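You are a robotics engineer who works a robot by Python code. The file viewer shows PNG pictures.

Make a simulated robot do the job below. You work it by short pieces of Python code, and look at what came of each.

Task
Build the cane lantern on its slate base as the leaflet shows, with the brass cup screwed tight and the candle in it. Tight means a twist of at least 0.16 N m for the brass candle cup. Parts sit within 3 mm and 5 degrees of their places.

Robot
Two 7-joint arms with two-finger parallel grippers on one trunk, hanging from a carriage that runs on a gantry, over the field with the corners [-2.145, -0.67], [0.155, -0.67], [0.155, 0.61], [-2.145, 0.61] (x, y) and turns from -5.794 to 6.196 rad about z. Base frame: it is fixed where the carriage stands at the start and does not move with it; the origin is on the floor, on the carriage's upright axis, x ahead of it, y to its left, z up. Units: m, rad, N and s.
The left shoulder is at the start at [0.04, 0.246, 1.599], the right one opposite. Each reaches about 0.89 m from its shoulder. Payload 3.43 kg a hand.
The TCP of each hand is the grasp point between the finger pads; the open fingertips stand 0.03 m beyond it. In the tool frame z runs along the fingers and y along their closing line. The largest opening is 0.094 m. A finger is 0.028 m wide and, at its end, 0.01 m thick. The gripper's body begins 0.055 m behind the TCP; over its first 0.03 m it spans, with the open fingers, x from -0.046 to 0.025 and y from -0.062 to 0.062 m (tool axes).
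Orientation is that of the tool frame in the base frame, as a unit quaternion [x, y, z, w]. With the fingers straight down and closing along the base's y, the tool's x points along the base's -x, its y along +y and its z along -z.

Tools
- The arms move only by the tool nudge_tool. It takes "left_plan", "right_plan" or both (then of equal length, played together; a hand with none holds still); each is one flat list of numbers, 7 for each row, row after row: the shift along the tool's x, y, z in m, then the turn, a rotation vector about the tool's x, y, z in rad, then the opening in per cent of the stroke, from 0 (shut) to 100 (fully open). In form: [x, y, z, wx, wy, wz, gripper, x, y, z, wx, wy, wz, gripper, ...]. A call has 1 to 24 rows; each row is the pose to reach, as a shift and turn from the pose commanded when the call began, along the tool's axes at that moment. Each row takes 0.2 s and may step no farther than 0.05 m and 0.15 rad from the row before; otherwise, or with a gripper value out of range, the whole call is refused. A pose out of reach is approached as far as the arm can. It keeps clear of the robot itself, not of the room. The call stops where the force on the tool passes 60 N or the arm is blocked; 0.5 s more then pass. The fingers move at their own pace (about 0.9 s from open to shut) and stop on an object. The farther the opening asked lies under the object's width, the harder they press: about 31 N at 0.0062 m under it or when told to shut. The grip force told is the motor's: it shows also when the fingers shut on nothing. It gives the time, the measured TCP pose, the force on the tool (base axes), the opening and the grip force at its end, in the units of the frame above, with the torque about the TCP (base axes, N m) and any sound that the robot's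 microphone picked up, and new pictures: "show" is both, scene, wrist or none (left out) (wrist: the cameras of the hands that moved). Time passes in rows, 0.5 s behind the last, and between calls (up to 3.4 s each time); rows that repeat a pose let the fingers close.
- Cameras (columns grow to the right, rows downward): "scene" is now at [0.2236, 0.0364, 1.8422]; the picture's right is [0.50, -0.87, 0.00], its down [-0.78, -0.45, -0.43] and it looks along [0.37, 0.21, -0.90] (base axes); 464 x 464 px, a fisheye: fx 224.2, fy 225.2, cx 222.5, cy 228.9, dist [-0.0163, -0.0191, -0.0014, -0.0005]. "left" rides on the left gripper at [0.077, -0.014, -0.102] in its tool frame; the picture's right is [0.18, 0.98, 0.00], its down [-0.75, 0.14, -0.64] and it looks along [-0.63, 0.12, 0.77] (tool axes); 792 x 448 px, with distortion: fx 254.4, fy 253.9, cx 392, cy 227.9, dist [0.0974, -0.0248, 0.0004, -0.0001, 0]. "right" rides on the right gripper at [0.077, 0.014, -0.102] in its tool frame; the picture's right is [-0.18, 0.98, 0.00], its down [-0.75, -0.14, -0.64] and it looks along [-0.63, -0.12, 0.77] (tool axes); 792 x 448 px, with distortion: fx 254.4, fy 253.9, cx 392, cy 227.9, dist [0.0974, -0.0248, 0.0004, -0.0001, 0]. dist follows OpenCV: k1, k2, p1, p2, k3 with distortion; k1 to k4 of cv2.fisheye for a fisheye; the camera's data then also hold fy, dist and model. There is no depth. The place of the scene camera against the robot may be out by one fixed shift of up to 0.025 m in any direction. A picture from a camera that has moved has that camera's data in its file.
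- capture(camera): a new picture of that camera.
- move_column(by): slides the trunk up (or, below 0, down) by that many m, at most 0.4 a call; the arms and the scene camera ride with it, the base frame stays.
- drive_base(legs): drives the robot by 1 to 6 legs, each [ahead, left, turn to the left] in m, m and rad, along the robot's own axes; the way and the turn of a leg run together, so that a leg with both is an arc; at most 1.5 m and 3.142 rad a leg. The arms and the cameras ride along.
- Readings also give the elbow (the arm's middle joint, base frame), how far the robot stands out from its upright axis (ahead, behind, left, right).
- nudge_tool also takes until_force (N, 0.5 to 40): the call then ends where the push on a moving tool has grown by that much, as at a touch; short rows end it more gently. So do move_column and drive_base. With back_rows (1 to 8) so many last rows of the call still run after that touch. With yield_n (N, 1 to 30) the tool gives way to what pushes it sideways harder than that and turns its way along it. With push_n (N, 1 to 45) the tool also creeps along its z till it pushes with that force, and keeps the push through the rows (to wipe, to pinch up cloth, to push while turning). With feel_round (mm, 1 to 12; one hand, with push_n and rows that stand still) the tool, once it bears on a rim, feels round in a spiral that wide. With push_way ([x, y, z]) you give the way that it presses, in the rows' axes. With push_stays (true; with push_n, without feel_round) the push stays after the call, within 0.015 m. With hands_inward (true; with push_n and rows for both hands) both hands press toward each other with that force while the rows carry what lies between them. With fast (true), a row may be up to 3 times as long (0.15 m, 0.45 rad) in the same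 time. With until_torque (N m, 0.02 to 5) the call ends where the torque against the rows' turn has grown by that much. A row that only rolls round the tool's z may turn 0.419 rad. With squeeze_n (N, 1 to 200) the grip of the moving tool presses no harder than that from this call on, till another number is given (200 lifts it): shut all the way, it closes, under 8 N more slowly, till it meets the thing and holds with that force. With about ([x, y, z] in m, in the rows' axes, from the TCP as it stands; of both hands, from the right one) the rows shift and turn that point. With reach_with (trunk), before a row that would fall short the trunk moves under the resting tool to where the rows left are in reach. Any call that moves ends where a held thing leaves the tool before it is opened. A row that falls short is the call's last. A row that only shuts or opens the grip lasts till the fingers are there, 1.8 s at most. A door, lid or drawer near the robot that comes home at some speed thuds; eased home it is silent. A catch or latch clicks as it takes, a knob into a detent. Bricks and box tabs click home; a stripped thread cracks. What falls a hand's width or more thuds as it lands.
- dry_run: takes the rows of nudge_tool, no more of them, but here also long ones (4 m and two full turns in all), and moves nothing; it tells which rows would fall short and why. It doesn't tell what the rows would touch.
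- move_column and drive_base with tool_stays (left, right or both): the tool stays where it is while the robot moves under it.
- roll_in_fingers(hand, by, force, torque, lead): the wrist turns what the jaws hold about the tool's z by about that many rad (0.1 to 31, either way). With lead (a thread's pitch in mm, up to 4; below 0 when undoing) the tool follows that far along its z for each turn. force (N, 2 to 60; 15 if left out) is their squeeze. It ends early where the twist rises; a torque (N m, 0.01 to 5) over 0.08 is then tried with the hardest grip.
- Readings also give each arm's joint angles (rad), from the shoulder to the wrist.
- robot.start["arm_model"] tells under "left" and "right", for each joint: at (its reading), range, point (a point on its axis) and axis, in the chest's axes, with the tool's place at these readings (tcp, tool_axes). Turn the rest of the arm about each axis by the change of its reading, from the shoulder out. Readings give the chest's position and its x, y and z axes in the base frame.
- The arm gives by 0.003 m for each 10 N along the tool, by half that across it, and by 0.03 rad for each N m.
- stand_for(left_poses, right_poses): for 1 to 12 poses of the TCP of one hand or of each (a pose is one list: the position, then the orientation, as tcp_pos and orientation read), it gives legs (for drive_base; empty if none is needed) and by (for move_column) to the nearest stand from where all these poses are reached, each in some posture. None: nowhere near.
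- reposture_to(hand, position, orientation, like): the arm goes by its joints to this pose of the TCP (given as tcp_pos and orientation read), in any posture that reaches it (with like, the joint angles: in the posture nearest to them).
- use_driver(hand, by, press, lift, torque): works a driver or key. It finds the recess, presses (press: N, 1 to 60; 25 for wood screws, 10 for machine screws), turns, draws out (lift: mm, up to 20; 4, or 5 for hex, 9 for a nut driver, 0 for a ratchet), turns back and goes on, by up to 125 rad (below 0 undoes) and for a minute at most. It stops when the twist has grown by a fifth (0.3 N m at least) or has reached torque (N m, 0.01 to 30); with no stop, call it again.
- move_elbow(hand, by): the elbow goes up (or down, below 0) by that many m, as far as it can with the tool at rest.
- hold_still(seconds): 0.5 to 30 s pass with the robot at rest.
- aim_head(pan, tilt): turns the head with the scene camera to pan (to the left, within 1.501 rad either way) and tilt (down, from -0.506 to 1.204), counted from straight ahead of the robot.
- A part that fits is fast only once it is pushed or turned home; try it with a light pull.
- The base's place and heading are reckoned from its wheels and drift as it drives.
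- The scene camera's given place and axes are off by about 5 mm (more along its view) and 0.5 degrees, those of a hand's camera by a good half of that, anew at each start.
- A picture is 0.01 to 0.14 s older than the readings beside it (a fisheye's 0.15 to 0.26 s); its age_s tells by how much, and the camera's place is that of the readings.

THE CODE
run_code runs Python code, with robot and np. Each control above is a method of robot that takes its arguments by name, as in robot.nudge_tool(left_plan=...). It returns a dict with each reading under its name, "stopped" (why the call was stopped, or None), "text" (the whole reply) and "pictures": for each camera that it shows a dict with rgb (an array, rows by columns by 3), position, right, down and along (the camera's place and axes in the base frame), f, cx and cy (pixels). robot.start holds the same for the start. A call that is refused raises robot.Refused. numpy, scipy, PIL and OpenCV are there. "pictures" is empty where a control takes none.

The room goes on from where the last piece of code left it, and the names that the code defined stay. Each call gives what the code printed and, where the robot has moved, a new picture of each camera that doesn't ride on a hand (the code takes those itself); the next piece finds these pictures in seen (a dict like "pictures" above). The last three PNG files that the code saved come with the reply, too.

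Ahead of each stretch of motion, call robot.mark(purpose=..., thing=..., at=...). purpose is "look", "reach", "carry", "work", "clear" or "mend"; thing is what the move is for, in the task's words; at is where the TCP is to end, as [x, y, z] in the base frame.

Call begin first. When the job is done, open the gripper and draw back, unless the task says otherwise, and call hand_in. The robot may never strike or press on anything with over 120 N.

Request:
begin()

```text
The code runs in /workdir/runs/start0.
time: 0.0
left_tcp_pos: [0.3437, 0.3492, 1.1014]
left_orientation: [0.0, 1.0, 0.0, 0.001]
left_force: [-0.6, -1.0, -0.6]
left_moment: [-0.02, 0.01, 0.03]
left_opening: 0.0942
left_gripper_force: 0.0
left_joint angles: [-0.201, -0.066, 0.319, 1.951, 0.009, -1.74, -0.335]
left_elbow: [0.0001, 0.235, 1.2629]
right_tcp_pos: [0.4632, 0.0117, 1.1605]
right_orientation: [0.0, 1.0, 0.0, 0.0]
right_force: [0.6, 0.0, 0.4]
right_moment: [-0.01, 0.01, 0.03]
right_opening: 0.0939
right_gripper_force: 0.0
right_joint angles: [0.295, -0.152, -0.571, 1.499, 0.134, -1.831, 0.456]
right_elbow: [0.1619, -0.1753, 1.2899]
trunk travel left (down, up): [-0.752, 0.029]
robot x, y, heading: [0.0023, 0.0003, 0.003]
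stands out: [0.515, 0.094, 0.412, 0.312]
chest position: [-0.0002, 0.0004, 1.5995]
chest axes: [[1.0, 0.0, 0.0], [0.0, 1.0, 0.0], [0.0, 0.0, 1.0]]
head pan, tilt: [0.52, 1.129]
at 0 s; pictures: scene
```

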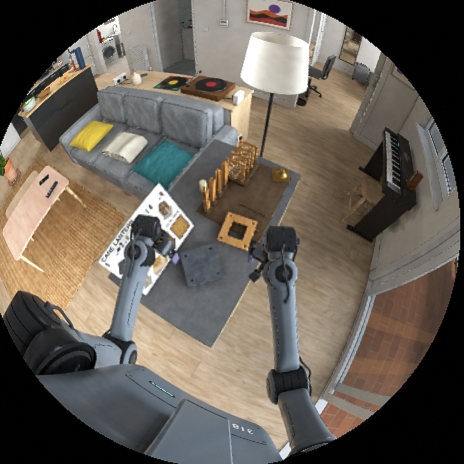

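```python
import numpy as np, cv2, json
from PIL import Image
print(robot.start.keys())
for k,v in robot.start.items():
    if k not in('pictures',): print(k, v if k!='text' else '')
def save(p,name,scale=1):
    im=Image.fromarray(p['rgb'])
    if scale!=1: im=im.resize((int(im.width*scale),int(im.height*scale)),Image.LANCZOS)
    im.save(name)
P={}
for c in ['scene','left','right']:
    r=robot.capture(camera=c)
    p=r['pictures'][c]; P[c]=p
    print(c,{k:v for k,v in p.items() if k!='rgb'})
save(P['scene'],'s0.png',3);save(P['left'],'l0.png',2);save(P['right'],'r0.png',2)
```

```text
dict_keys(['stopped', 'text', 'time', 'left_tcp_pos', 'left_orientation', 'left_force', 'left_moment', 'left_opening', 'left_gripper_force', 'left_joint angles', 'left_elbow', 'right_tcp_pos', 'right_orientation', 'right_force', 'right_moment', 'right_opening', 'right_gripper_force', 'right_joint angles', 'right_elbow', 'trunk travel left (down, up)', 'robot x, y, heading', 'stands out', 'chest position', 'chest axes', 'head pan, tilt', 'pictures', 'arm_model'])
stopped None
text 
time 0.0
left_tcp_pos [0.3437, 0.3492, 1.1014]
left_orientation [0.0, 1.0, 0.0, 0.001]
left_force [-0.6, -1.0, -0.6]
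left_moment [-0.02, 0.01, 0.03]
left_opening 0.0942
left_gripper_force 0.0
left_joint angles [-0.201, -0.066, 0.319, 1.951, 0.009, -1.74, -0.335]
left_elbow [0.0001, 0.235, 1.2629]
right_tcp_pos [0.4632, 0.0117, 1.1605]
right_orientation [0.0, 1.0, 0.0, 0.0]
right_force [0.6, 0.0, 0.4]
right_moment [-0.01, 0.01, 0.03]
right_opening 0.0939
right_gripper_force 0.0
right_joint angles [0.295, -0.152, -0.571, 1.499, 0.134, -1.831, 0.456]
right_elbow [0.1619, -0.1753, 1.2899]
trunk travel left (down, up) [-0.752, 0.029]
robot x, y, heading [0.0023, 0.0003, 0.003]
stands out [0.515, 0.094, 0.412, 0.312]
chest position [-0.0002, 0.0004, 1.5995]
chest axes [[1.0, 0.0, 0.0], [0.0, 1.0, 0.0], [0.0, 0.0, 1.0]]
head pan, tilt [0.52, 1.129]
arm_model {'left': {'at': [-0.20089, -0.06615, 0.32027, 1.95145, 0.00838, -1.74009, -0.33493], 'range': [[-1.15192, 2.96706], [-0.40143, 2.56563], [-2.56563, 2.56563], [0.03491, 2.51327], [-1.46608, 1.46608], [-2.00713, 2.00713], [-3.00197, 3.00197]], 'point': [[0.04, 0.1732, 0.0], [0.04, 0.2462, 0.0], [0.0198, 0.2395, -0.0994], [0.0015, 0.2336, -0.3378], [0.2707, 0.3249, -0.3209], [0.3435, 0.3502, -0.3078], [0.3435, 0.3502, -0.3628]], 'axis': [[0.0, -1.0, 0.0], [0.9799, 0.0, -0.1996], [0.1991, 0.066, 0.9777], [0.321, -0.9471, -0.0014], [-0.1591, -0.0554, 0.9857], [0.3287, -0.9444, 0.0], [0.0, 0.0, 1.0]], 'slides': [False, False, False, False, False, False, False], 'tcp': [0.3435, 0.3502, -0.4978], 'tool_axes': [[-1.0, 0.0, 0.0], [0.0, 1.0, 0.0], [0.0, 0.0, -1.0]]}, 'right': {'at': [0.29444, -0.15202, -0.57002, 1.50011, 0.13526, -1.83102, 0.45623], 'range': [[-1.15192, 2.96706], [-0.40143, 2.56563], [-2.56563, 2.56563], [0.03491, 2.51327], [-1.46608, 1.46608], [-2.00713, 2.00713], [-3.00197, 3.00197]], 'point': [[0.04, -0.1732, 0.0], [0.04, -0.2462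, 0.0], [0.0692, -0.2308, -0.0961], [0.1616, -0.1782, -0.3104], [0.3954, -0.021, -0.2684], [0.4632, 0.0123, -0.2483], [0.4632, 0.0123, -0.3033]], 'axis': [[0.0, -1.0, 0.0], [-0.957, 0.0, -0.2902], [0.2869, 0.1514, -0.9459], [0.5535, -0.8321, 0.0347], [0.2309, 0.1133, -0.9663], [0.4405, -0.8977, 0.0], [0.0, 0.0, -1.0]], 'slides': [False, False, False, False, False, False, False], 'tcp': [0.4632, 0.0123, -0.4383], 'tool_axes': [[-1.0, 0.0, 0.0], [0.0, 1.0, 0.0], [0.0, 0.0, -1.0]]}}
scene {'position': array([0.2236, 0.0364, 1.8422]), 'right': array([ 0.4974, -0.8675,  0.    ]), 'down': array([-0.7844, -0.4497, -0.4273]), 'along': array([ 0.3707,  0.2125, -0.9041]), 'f': 224.2, 'cx': 222.5, 'cy': 228.9, 'fy': 225.2, 'dist': array([-0.0163, -0.0191, -0.0014, -0.0005]), 'model': 'fisheye', 'age_s': 0.177}
left {'position': array([0.2669, 0.3352, 1.2023]), 'right': array([-1.843e-01,  9.829e-01, -8.000e-04]), 'down': array([0.7538, 0.1419, 0.6416]), 'along': array([ 0.6307,  0.1176, -0.7671]), 'f': 254.4, 'cx': 392.0, 'cy': 227.9, 'fy': 253.9, 'dist': array([ 0.0974, -0.0248,  0.0004, -0.0001,  0.    ]), 'model': 'radial', 'age_s': 0.031}
right {'position': array([0.3847, 0.0258, 1.2611]), 'right': array([ 0.1853,  0.9827, -0.0017]), 'down': array([ 0.753 , -0.1409,  0.6428]), 'along': array([ 0.6314, -0.1204, -0.766 ]), 'f': 254.4, 'cx': 392.0, 'cy': 227.9, 'fy': 253.9, 'dist': array([ 0.0974, -0.0248,  0.0004, -0.0001,  0.    ]), 'model': 'radial', 'age_s': 0.033}
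at 0 s; pictures: s0.png, l0.png, r0.png
```

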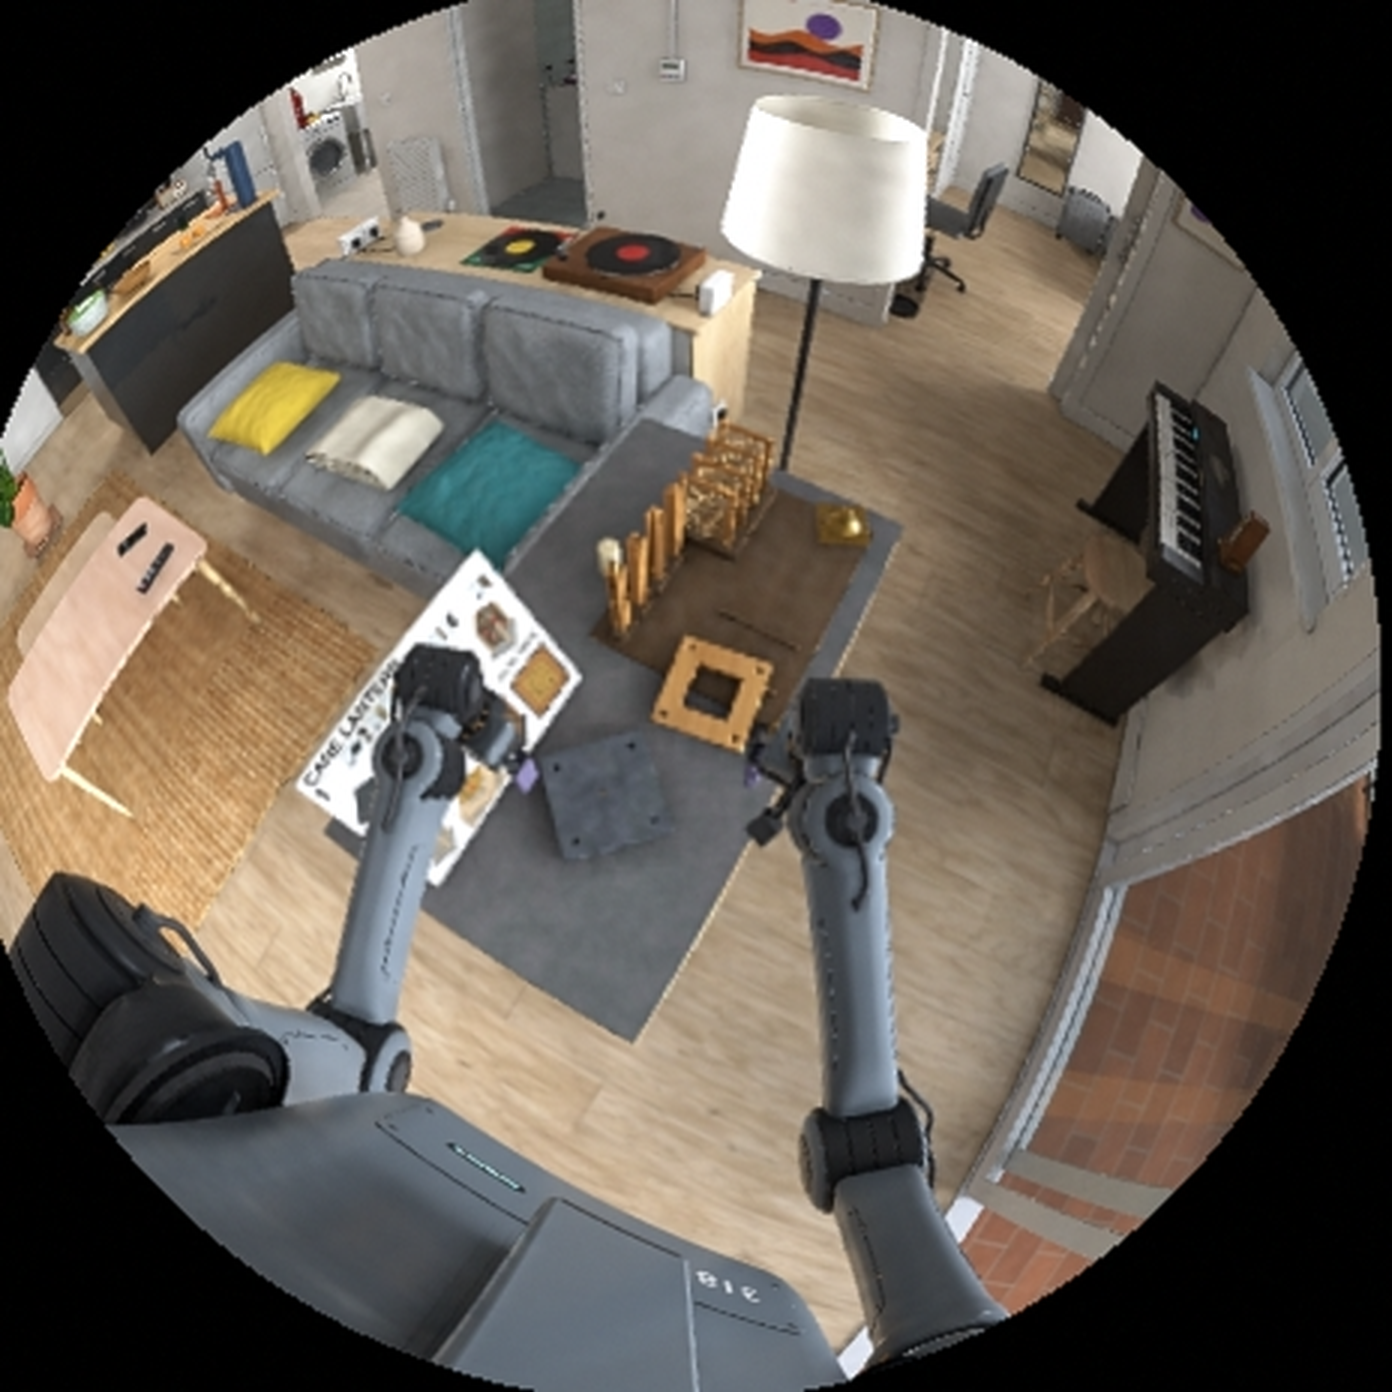

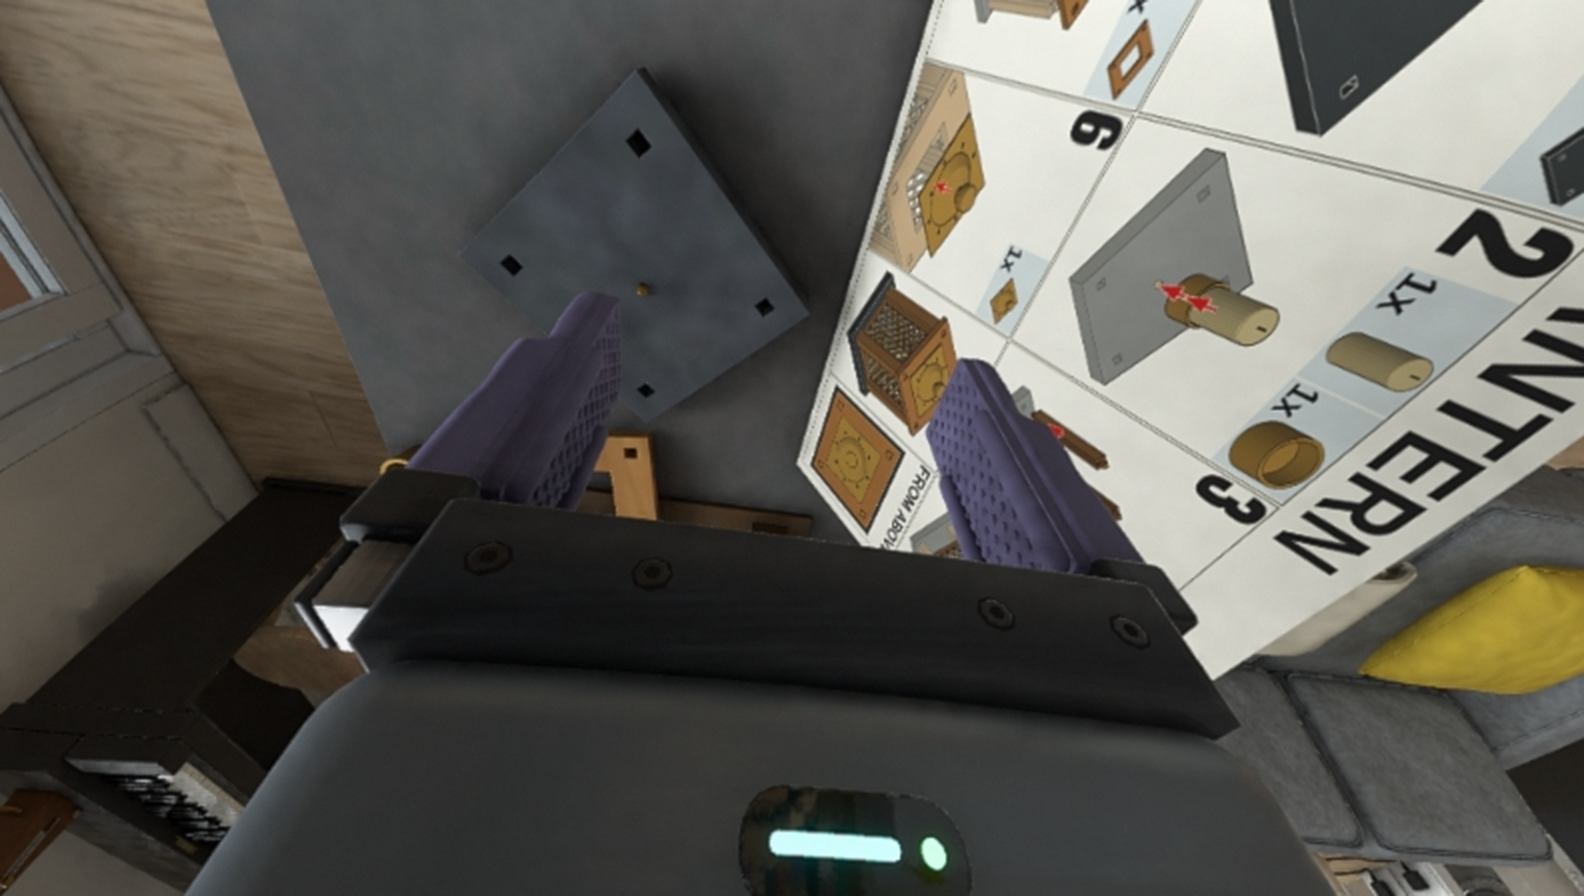

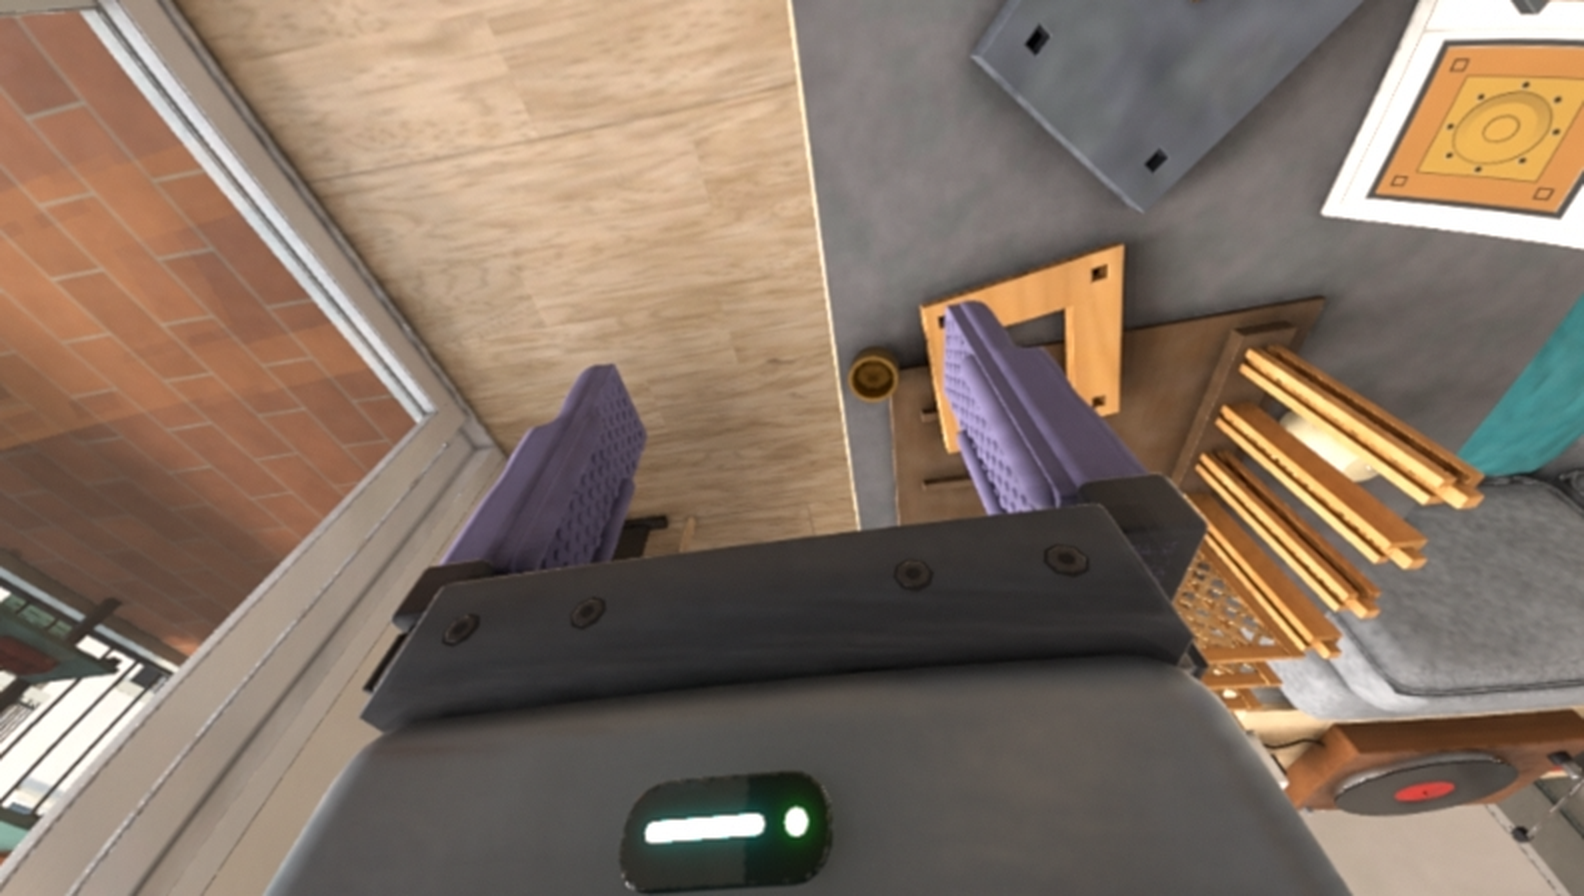

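```python
import time
from scipy.spatial.transform import Rotation as Rot
from scipy.optimize import least_squares
def Rcam(p): return np.stack([p['right'],p['down'],p['along']],1)
def Kof(p): return np.array([[p['f'],0,p['cx']],[0,p['fy'],p['cy']],[0,0,1.]])
def ray(p,u,v):
    pt=np.array([[[u,v]]],float)
    if p['model']=='fisheye':
        x=(u-p['cx'])/p['f']; y=(v-p['cy'])/p['fy']; td=np.hypot(x,y); k=p['dist']; t=td
        for i in range(30): t=td/(1+k[0]*t**2+k[1]*t**4+k[2]*t**6+k[3]*t**8)
        d=np.array([x/td*np.sin(t),y/td*np.sin(t),np.cos(t)])
    else:
        n=cv2.undistortPointsIter(pt,Kof(p),np.array(p['dist'],float),None,None,(cv2.TERM_CRITERIA_COUNT|cv2.TERM_CRITERIA_EPS,100,1e-9))[0,0]
        d=np.array([n[0],n[1],1.])
    d=Rcam(p)@d
    return d/np.linalg.norm(d)
def proj(p,X):
    X=np.asarray(X,float); sh=X.shape[:-1]; X=X.reshape(-1,3)
    c=(X-p['position'])@Rcam(p); k=p['dist']
    if p['model']=='fisheye':
        r=np.hypot(c[:,0],c[:,1]); t=np.arctan2(r,c[:,2]); td=t*(1+k[0]*t**2+k[1]*t**4+k[2]*t**6+k[3]*t**8)
        x=c[:,0]/r*td; y=c[:,1]/r*td
    else:
        z=np.maximum(c[:,2],1e-6)
        a=c[:,0]/z; b=c[:,1]/z; r2=a*a+b*b; bad=(r2>3.6)|(c[:,2]<=0)
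        g=1+k[0]*r2+k[1]*r2**2+k[4]*r2**3
        x=a*g+2*k[2]*a*b+k[3]*(r2+2*a*a); y=b*g+k[2]*(r2+2*b*b)+2*k[3]*a*b
        x=np.where(bad,-99,x); y=np.where(bad,-99,y)
    return np.stack([x*p['f']+p['cx'],y*p['fy']+p['cy']],1).reshape(*sh,2)
def onz(p,u,v,z):
    d=ray(p,u,v); return p['position']+d*(z-p['position'][2])/d[2]
def tri(obs):
    A=np.zeros((3,3));b=np.zeros(3); L=[]
    for p,u,v in obs:
        d=ray(p,u,v); M=np.eye(3)-np.outer(d,d); A+=M; b+=M@p['position']; L.append((M,p['position']))
    X=np.linalg.solve(A,b)
    return X,[round(float(np.linalg.norm(M@(X-o)))*1000,1) for M,o in L]
def crop(p,x0,y0,x1,y1,s,name,grid=0,marks=None,gamma=1):
    a=p['rgb'][y0:y1,x0:x1]
    if gamma!=1: a=(255*(a/255.)**gamma).astype(np.uint8)
    a=cv2.resize(a,None,fx=s,fy=s,interpolation=cv2.INTER_CUBIC)
    a=np.ascontiguousarray(a)
    if grid:
        for x in range((x0//grid+1)*grid,x1,grid):
            X=int((x-x0+.5)*s); cv2.line(a,(X,0),(X,10),(0,255,0),1); cv2.putText(a,str(x),(X+2,22),0,0.45,(0,255,0),1)
        for y in range((y0//grid+1)*grid,y1,grid):
            Y=int((y-y0+.5)*s); cv2.line(a,(0,Y),(10,Y),(0,255,0),1); cv2.putText(a,str(y),(12,Y+4),0,0.45,(0,255,0),1)
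    if marks is not None:
        for u,v in marks: cv2.drawMarker(a,(int((u-x0+.5)*s),int((v-y0+.5)*s)),(255,0,0),cv2.MARKER_CROSS,7,1)
    Image.fromarray(a).save(name)
def ortho(p,o,ex,ey,w,h,res,name=None):
    # o = top-left corner; ex = image right, ey = image down
    o,ex,ey=map(lambda a:np.array(a,float),(o,ex,ey))
    U,V=np.meshgrid(np.arange(int(w/res))*res,np.arange(int(h/res))*res)
    X=o+U[...,None]*ex+V[...,None]*ey
    uv=proj(p,X).astype(np.float32)
    a=cv2.remap(p['rgb'],uv[...,0],uv[...,1],cv2.INTER_CUBIC)
    if name: Image.fromarray(a).save(name)
    return a
np.set_printoptions(precision=4,suppress=True,linewidth=160)
S,L,R=P['scene'],P['left'],P['right']
def h(u,v,s=2): return ((u+.5)/s-.5,(v+.5)/s-.5)
# base holes
print(tri([(L,*h(511,265)),(R,*h(1037,39))]))
print(tri([(L,*h(646,390)),(R,*h(1156,160))]))
print(tri([(L,*h(630,453)),(R,*h(1099,272))]))
print(tri([(L,*h(798,463)),(R,*h(1322,215))]))
print(tri([(S,*h(582,678,3)),(L,*h(798,463)),(R,*h(1322,215))]))
crop(S,90,130,310,310,6,'a.png',20)
```

```text
(array([0.4298, 0.1746, 0.8412]), [0.2, 0.2])
(array([0.5146, 0.2643, 0.8402]), [0.6, 0.6])
(array([0.5932, 0.2487, 0.8315]), [1.1, 1.1])
(array([0.5888, 0.4087, 0.8169]), [0.9, 0.9])
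(array([0.5877, 0.4106, 0.8173]), [4.1, 2.2, 2.4])
at 0 s; pictures: a.png
```

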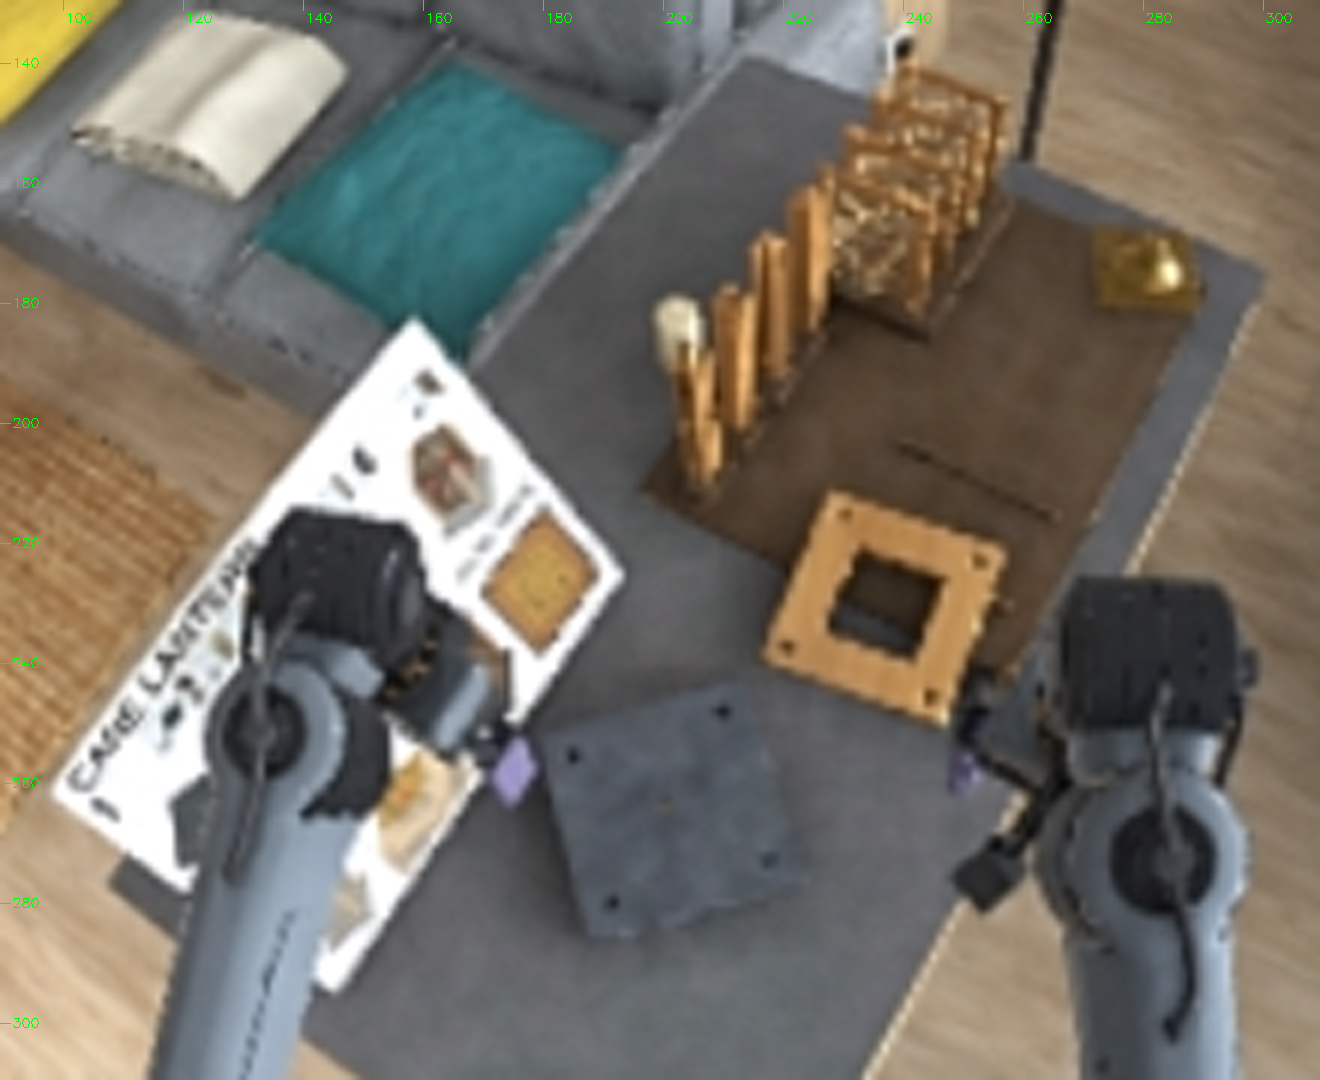

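```python
print(tri([(S,*h(478,548,3)),(S,*h(478,548,3))]) if 0 else '')
# top view with scene
a=ortho(S,[1.2,0.75,0.817],[0,-1,0],[-1,0,0],0.85,1.1,0.001)
a=np.ascontiguousarray(a)
for i in range(0,1100,100):
    cv2.putText(a,'%.1f'%(1.2-i/1000),(2,i+5),0,0.5,(0,255,0),1); cv2.line(a,(30,i),(45,i),(0,255,0),1)
for j in range(50,850,100):
    cv2.putText(a,'%.1f'%(0.75-j/1000),(j-10,30),0,0.5,(0,255,0),1); cv2.line(a,(j,0),(j,15),(0,255,0),1)
Image.fromarray(a).save('a.png')
im=Image.fromarray(L['rgb'][0:350,380:792]).resize((412*4,350*4),Image.LANCZOS).rotate(-125+0,expand=False); 
im=Image.fromarray(L['rgb'][0:350,380:792]).resize((412*4,350*4),Image.LANCZOS).rotate(115,expand=True); im.save('b.png')
```

```text
at 0 s; pictures: a.png
```

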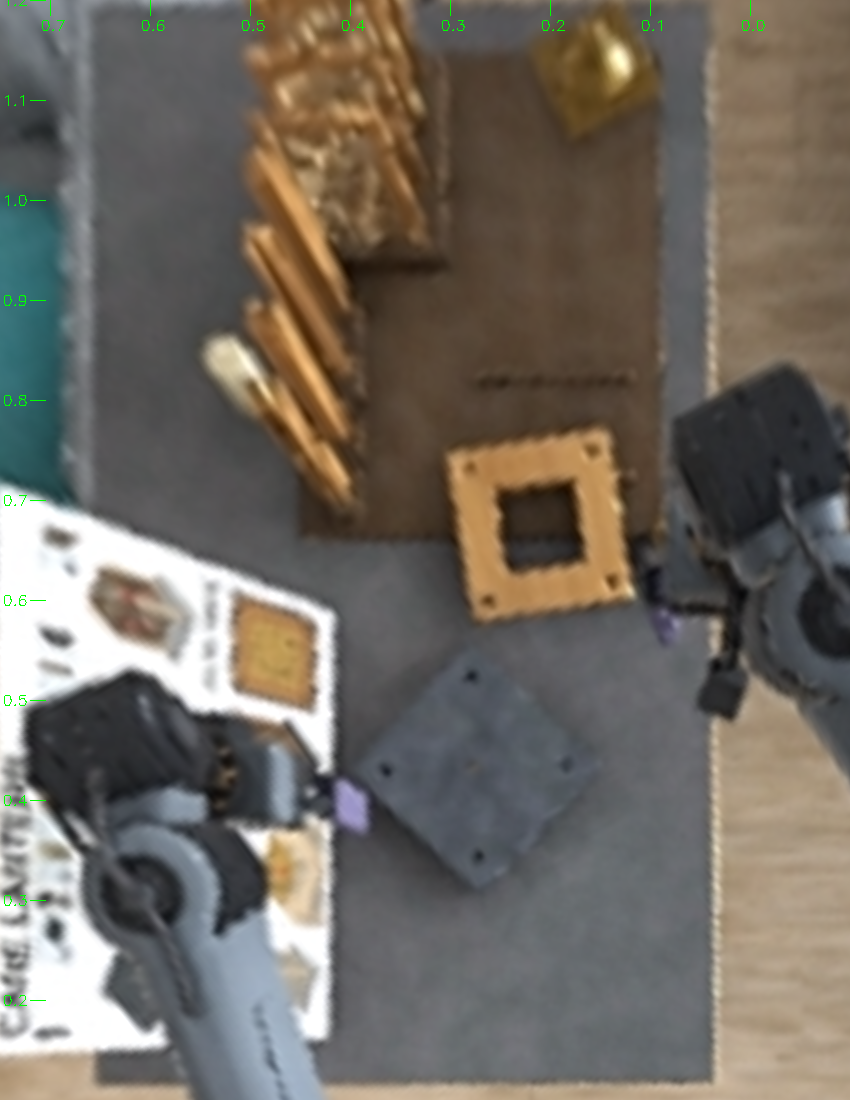

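```python
def c6(x,y): return (90+(x+.5)/6-.5,130+(y+.5)/6-.5)
cs=[c6(626,574),c6(333,996),c6(415,314),c6(48,795)]
print(onz(S,*cs[0],0.817),onz(S,*cs[1],0.817))
for i,x in ((2,onz(S,*cs[0],0.817)[0]),(3,onz(S,*cs[1],0.817)[0])):
    d=ray(S,*cs[i]); print(S['position']+d*(x-S['position'][0])/d[0])
print(tri([(L,*h(852,458)),(R,*h(1503,129))]))
print(tri([(L,*h(866,531)),(R,*h(1562,216))]))
```

```text
[0.5889 0.4147 0.817 ] [0.1587 0.4228 0.817 ]
[0.5889 0.5639 1.0902]
[0.1587 0.6189 1.0154]
(array([0.529 , 0.4421, 0.8729]), [0.0, 0.0])
(array([0.5719, 0.4617, 0.9137]), [0.0, 0.0])
at 0 s; pictures: none, as the robot has not moved
```

```python
up=np.array([0,np.sin(.49),np.cos(.49)])
o=np.array([0.14,0.412,0.817])+up*0.33
ortho(L,o,[1,0,0],-up,0.47,0.35,0.0003,'a.png')
ortho(S,o,[1,0,0],-up,0.47,0.35,0.0004,'b.png')
ortho(R,o,[1,0,0],-up,0.47,0.35,0.0004,'c.png')
```

```text
at 0 s; pictures: a.png, b.png, c.png
```

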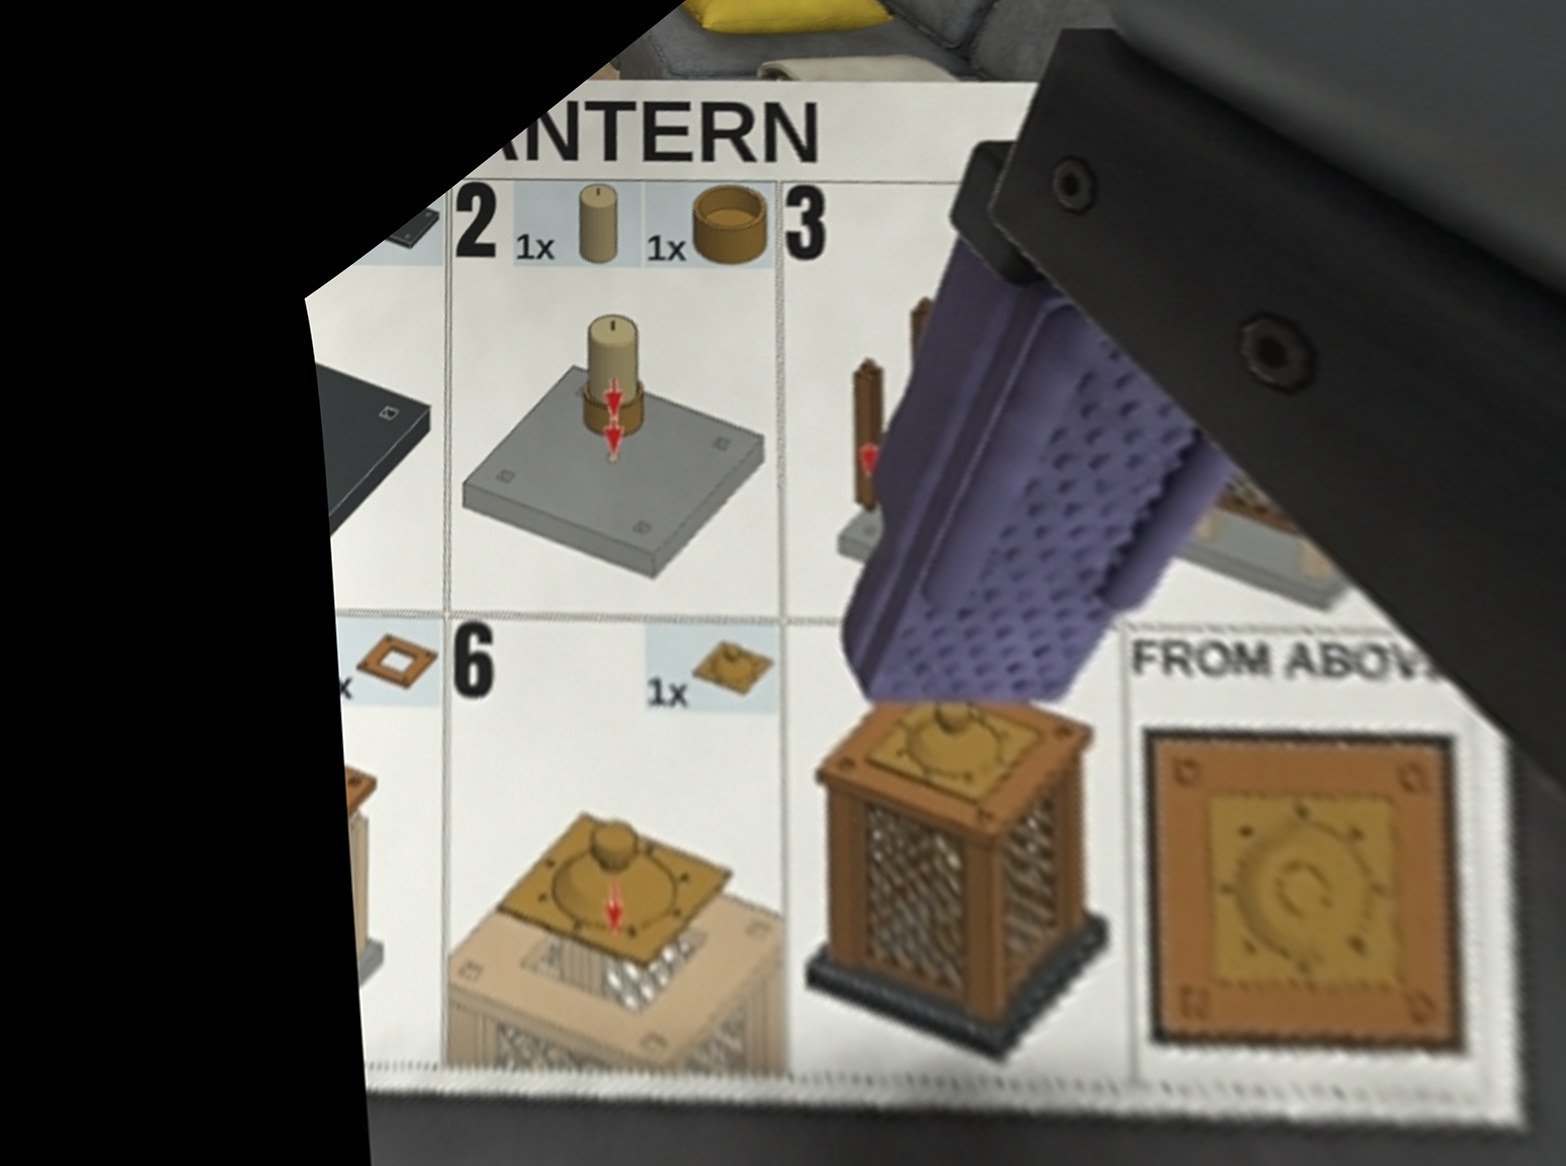

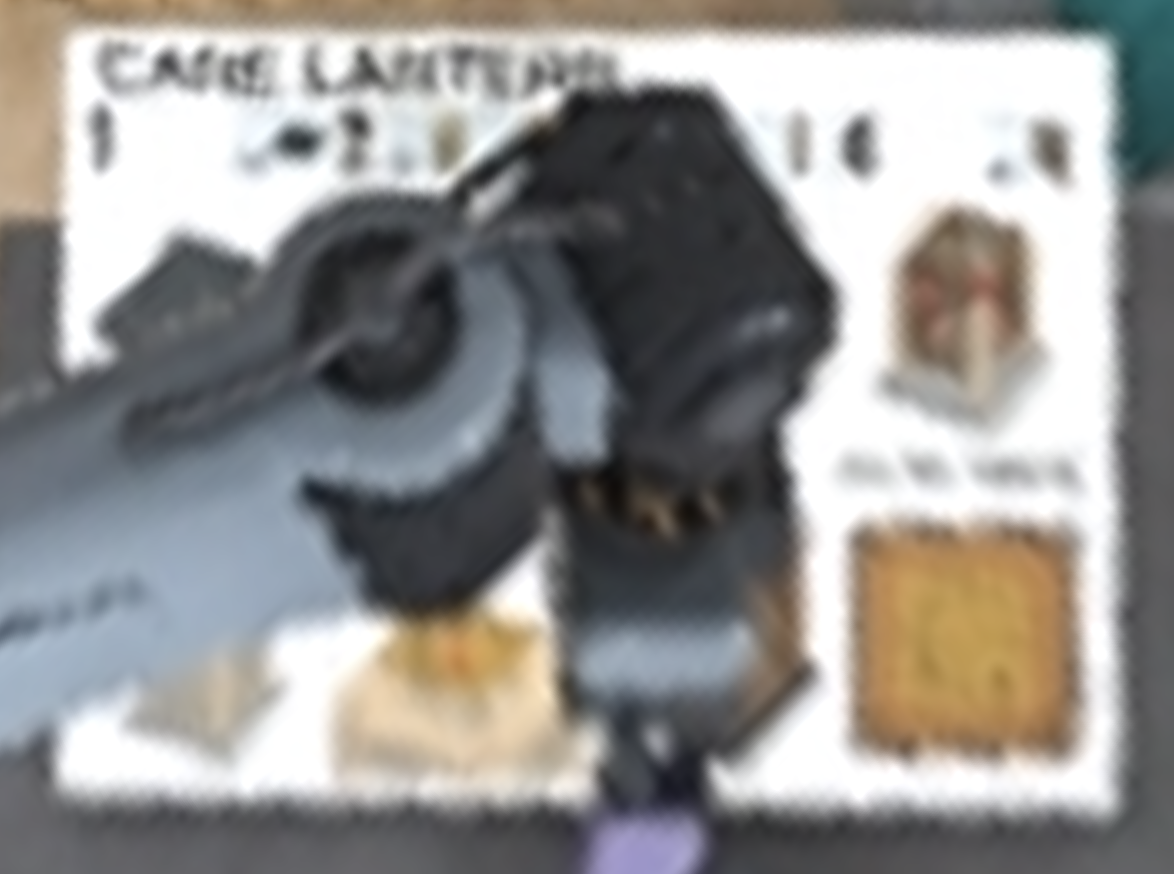

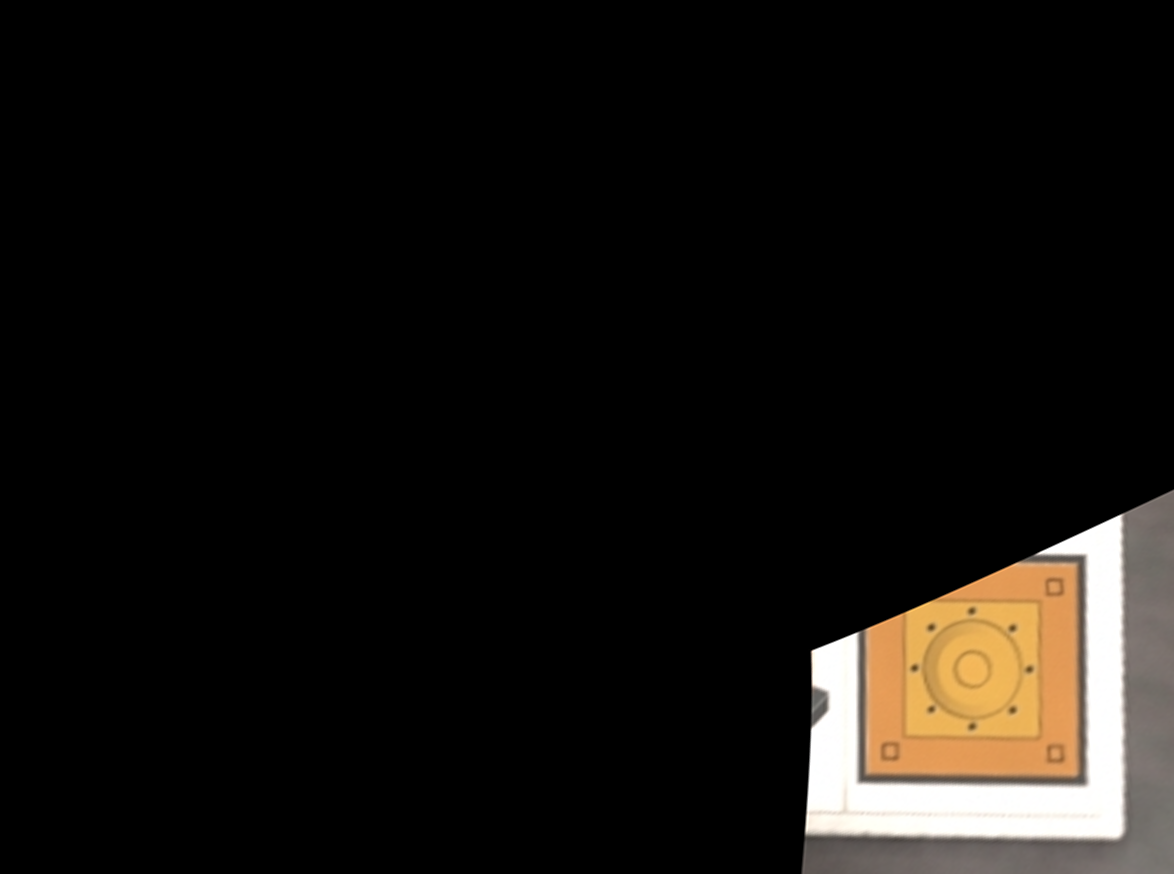

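```python
def avg(c,n=6):
    ps=[robot.capture(camera=c)['pictures'][c] for i in range(n)]
    p=dict(ps[-1]); p['rgb']=np.mean([q['rgb'].astype(float) for q in ps],0).round().astype(np.uint8)
    return p
R=avg('right');L=avg('left');S=avg('scene',10)
R0,L0,S0=R,L,S
crop(R,570,140,770,370,6,'a.png',20)
crop(R,410,100,590,270,7,'b.png',20)
crop(L,220,20,420,270,5,'c.png',20,gamma=0.7)
print(robot.capture(camera='left')['time'])
```

```text
Traceback (most recent call last):
  File "code6", line 11, in <module>
    print(robot.capture(camera='left')['time'])
          ~~~~~~~~~~~~~~~~~~~~~~~~~~~~^^^^^^^^
KeyError: 'time'
at 0 s; pictures: a.png, b.png, c.png
```

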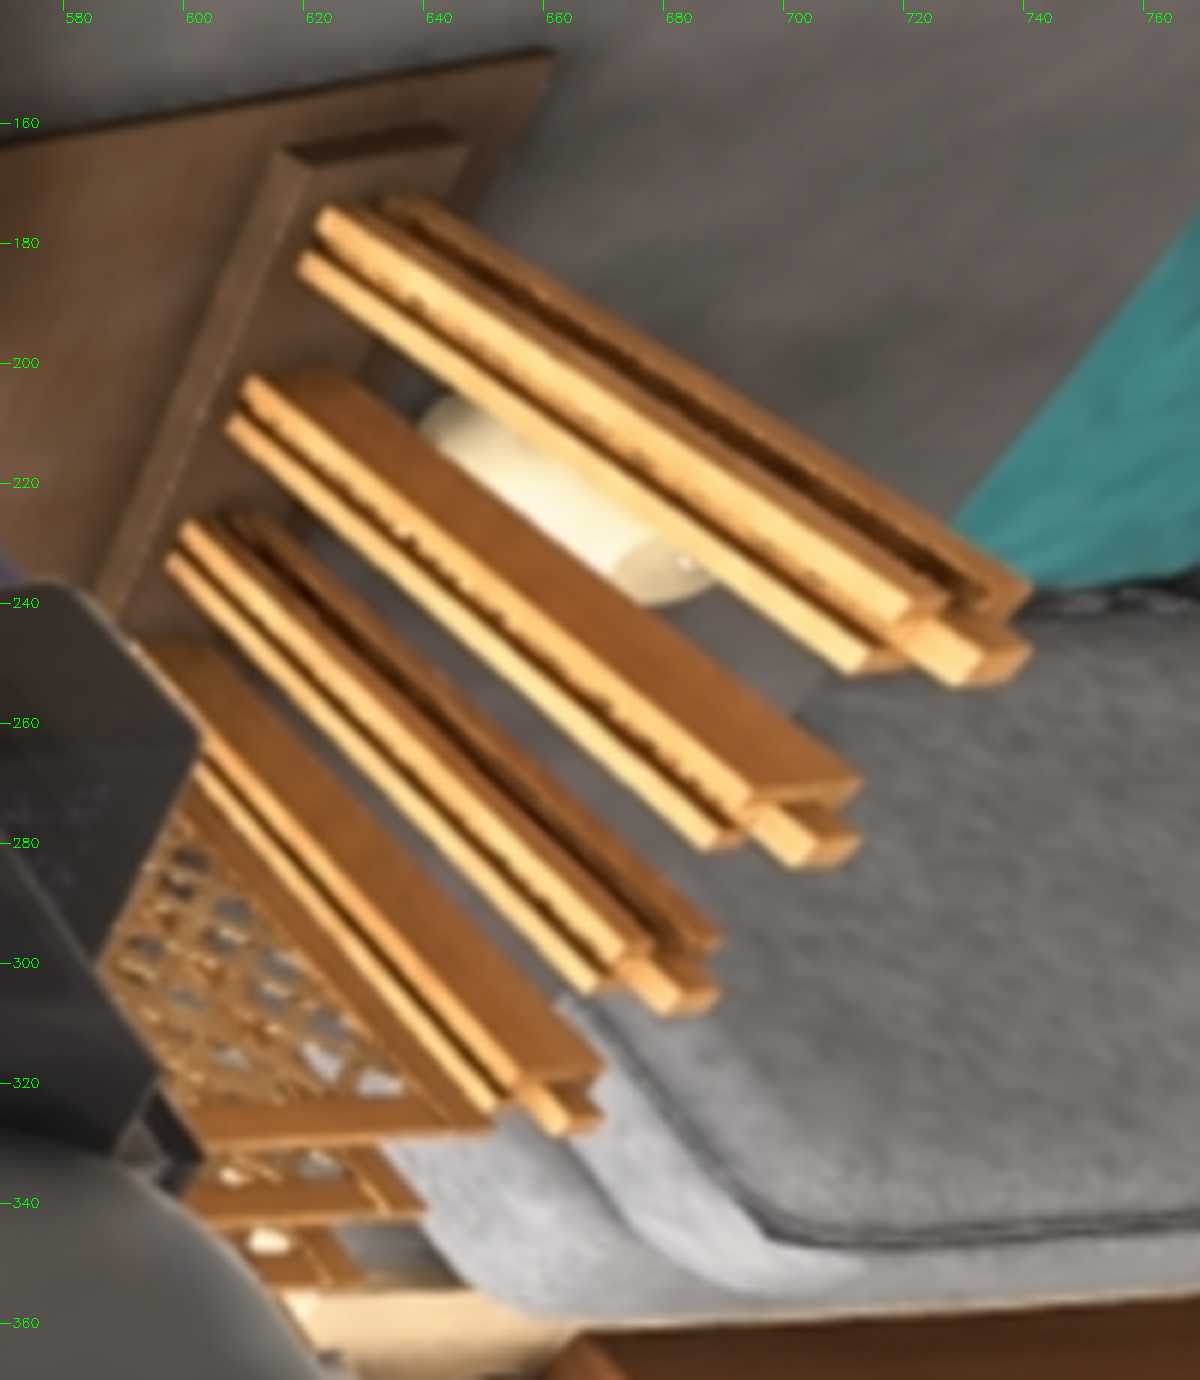

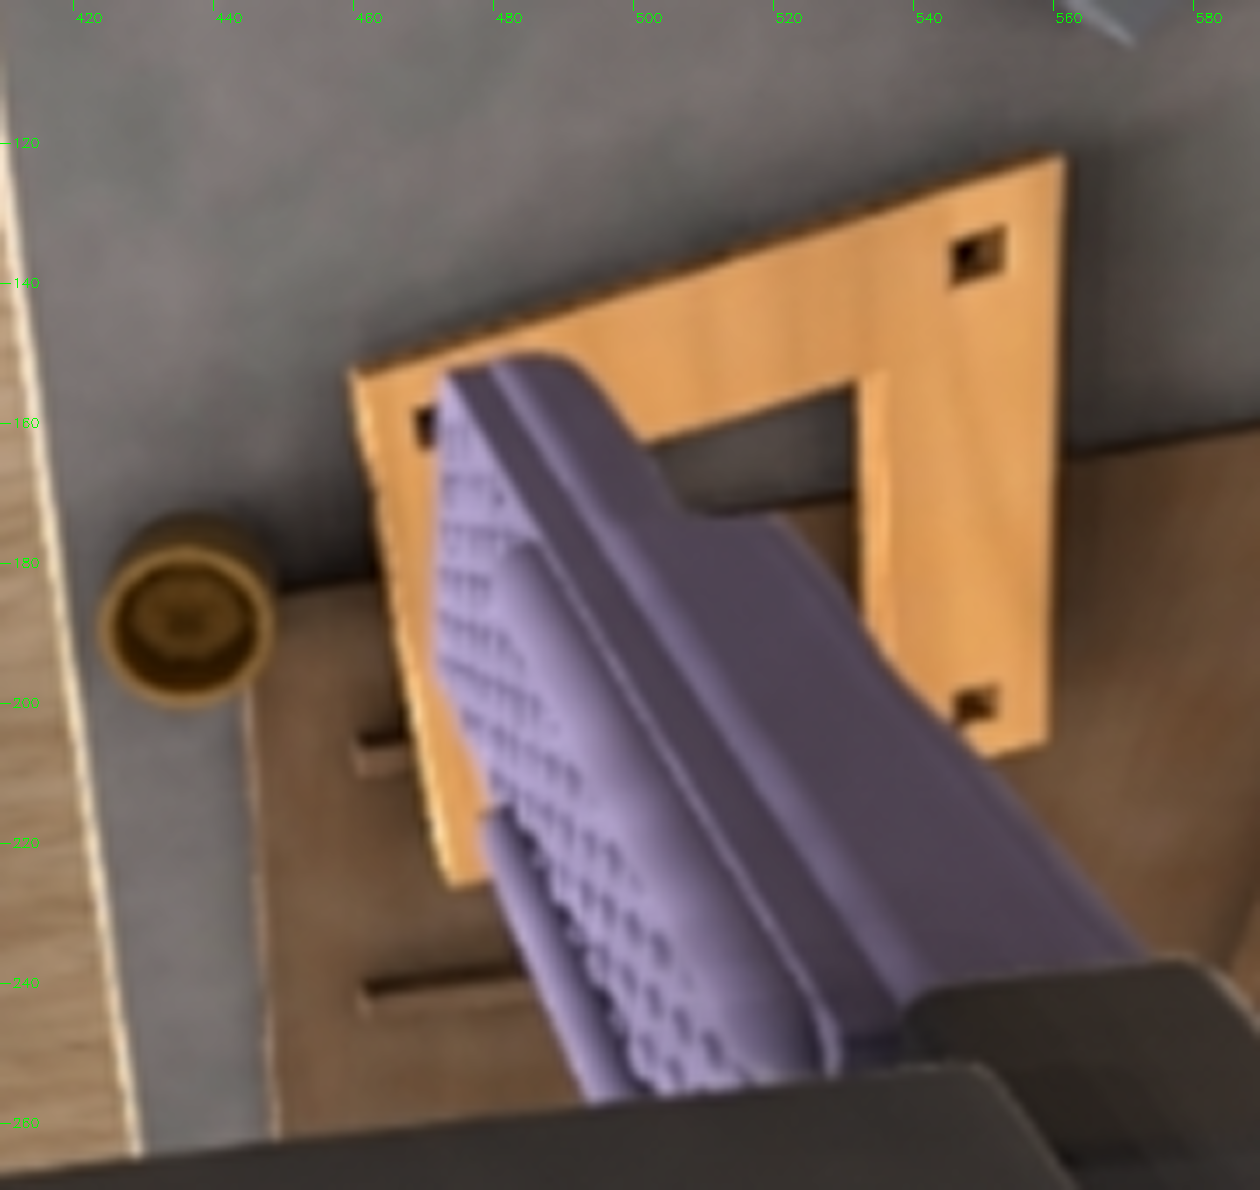

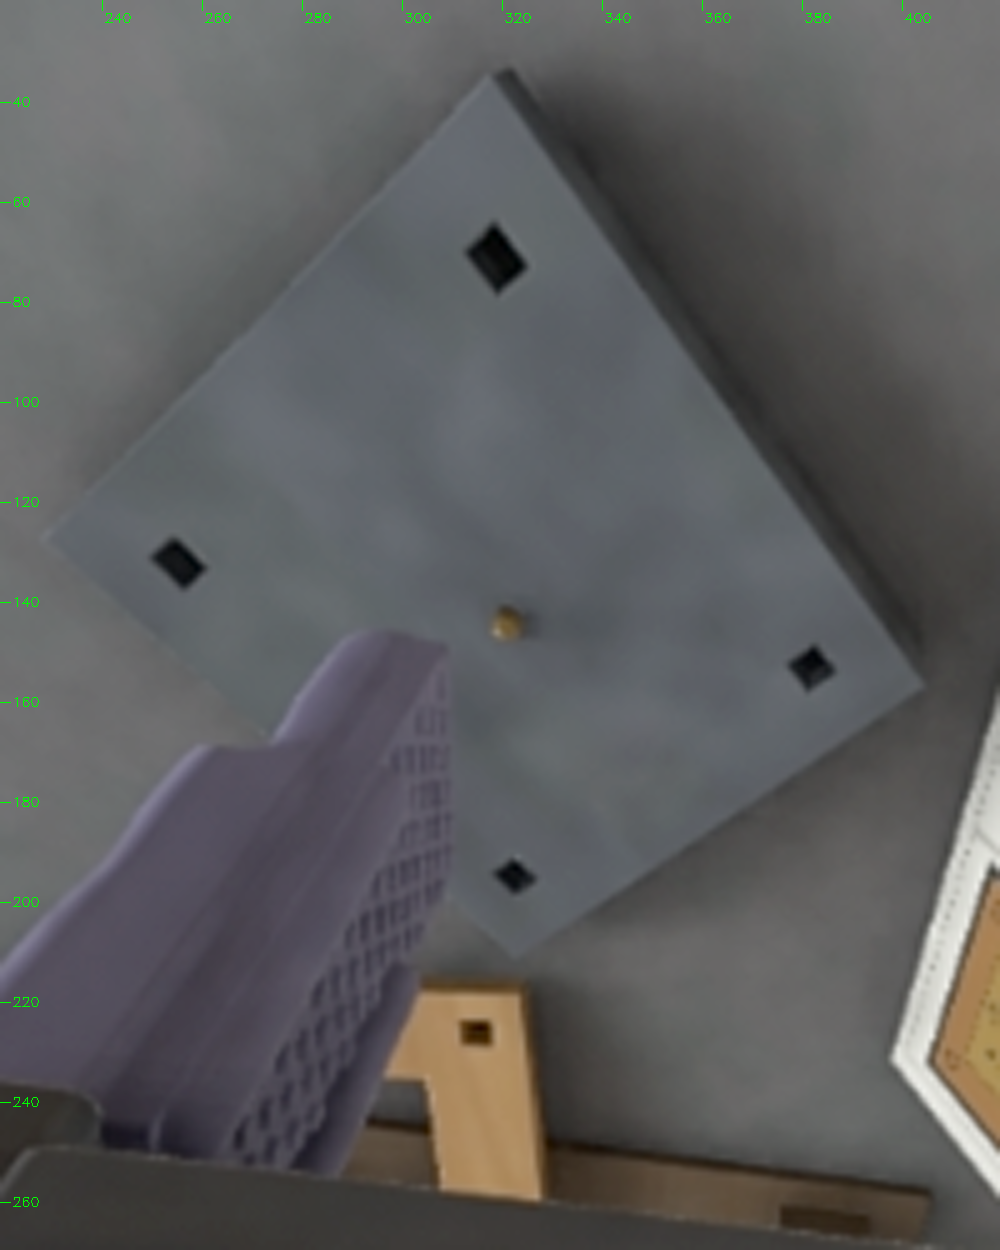

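```python
crop(S,190,130,305,225,12,'a.png',10)
crop(S,170,200,270,295,12,'b.png',10,gamma=0.8)
crop(R,470,0,700,125,6,'c.png',20)
```

```text
at 0 s; pictures: a.png, b.png, c.png
```

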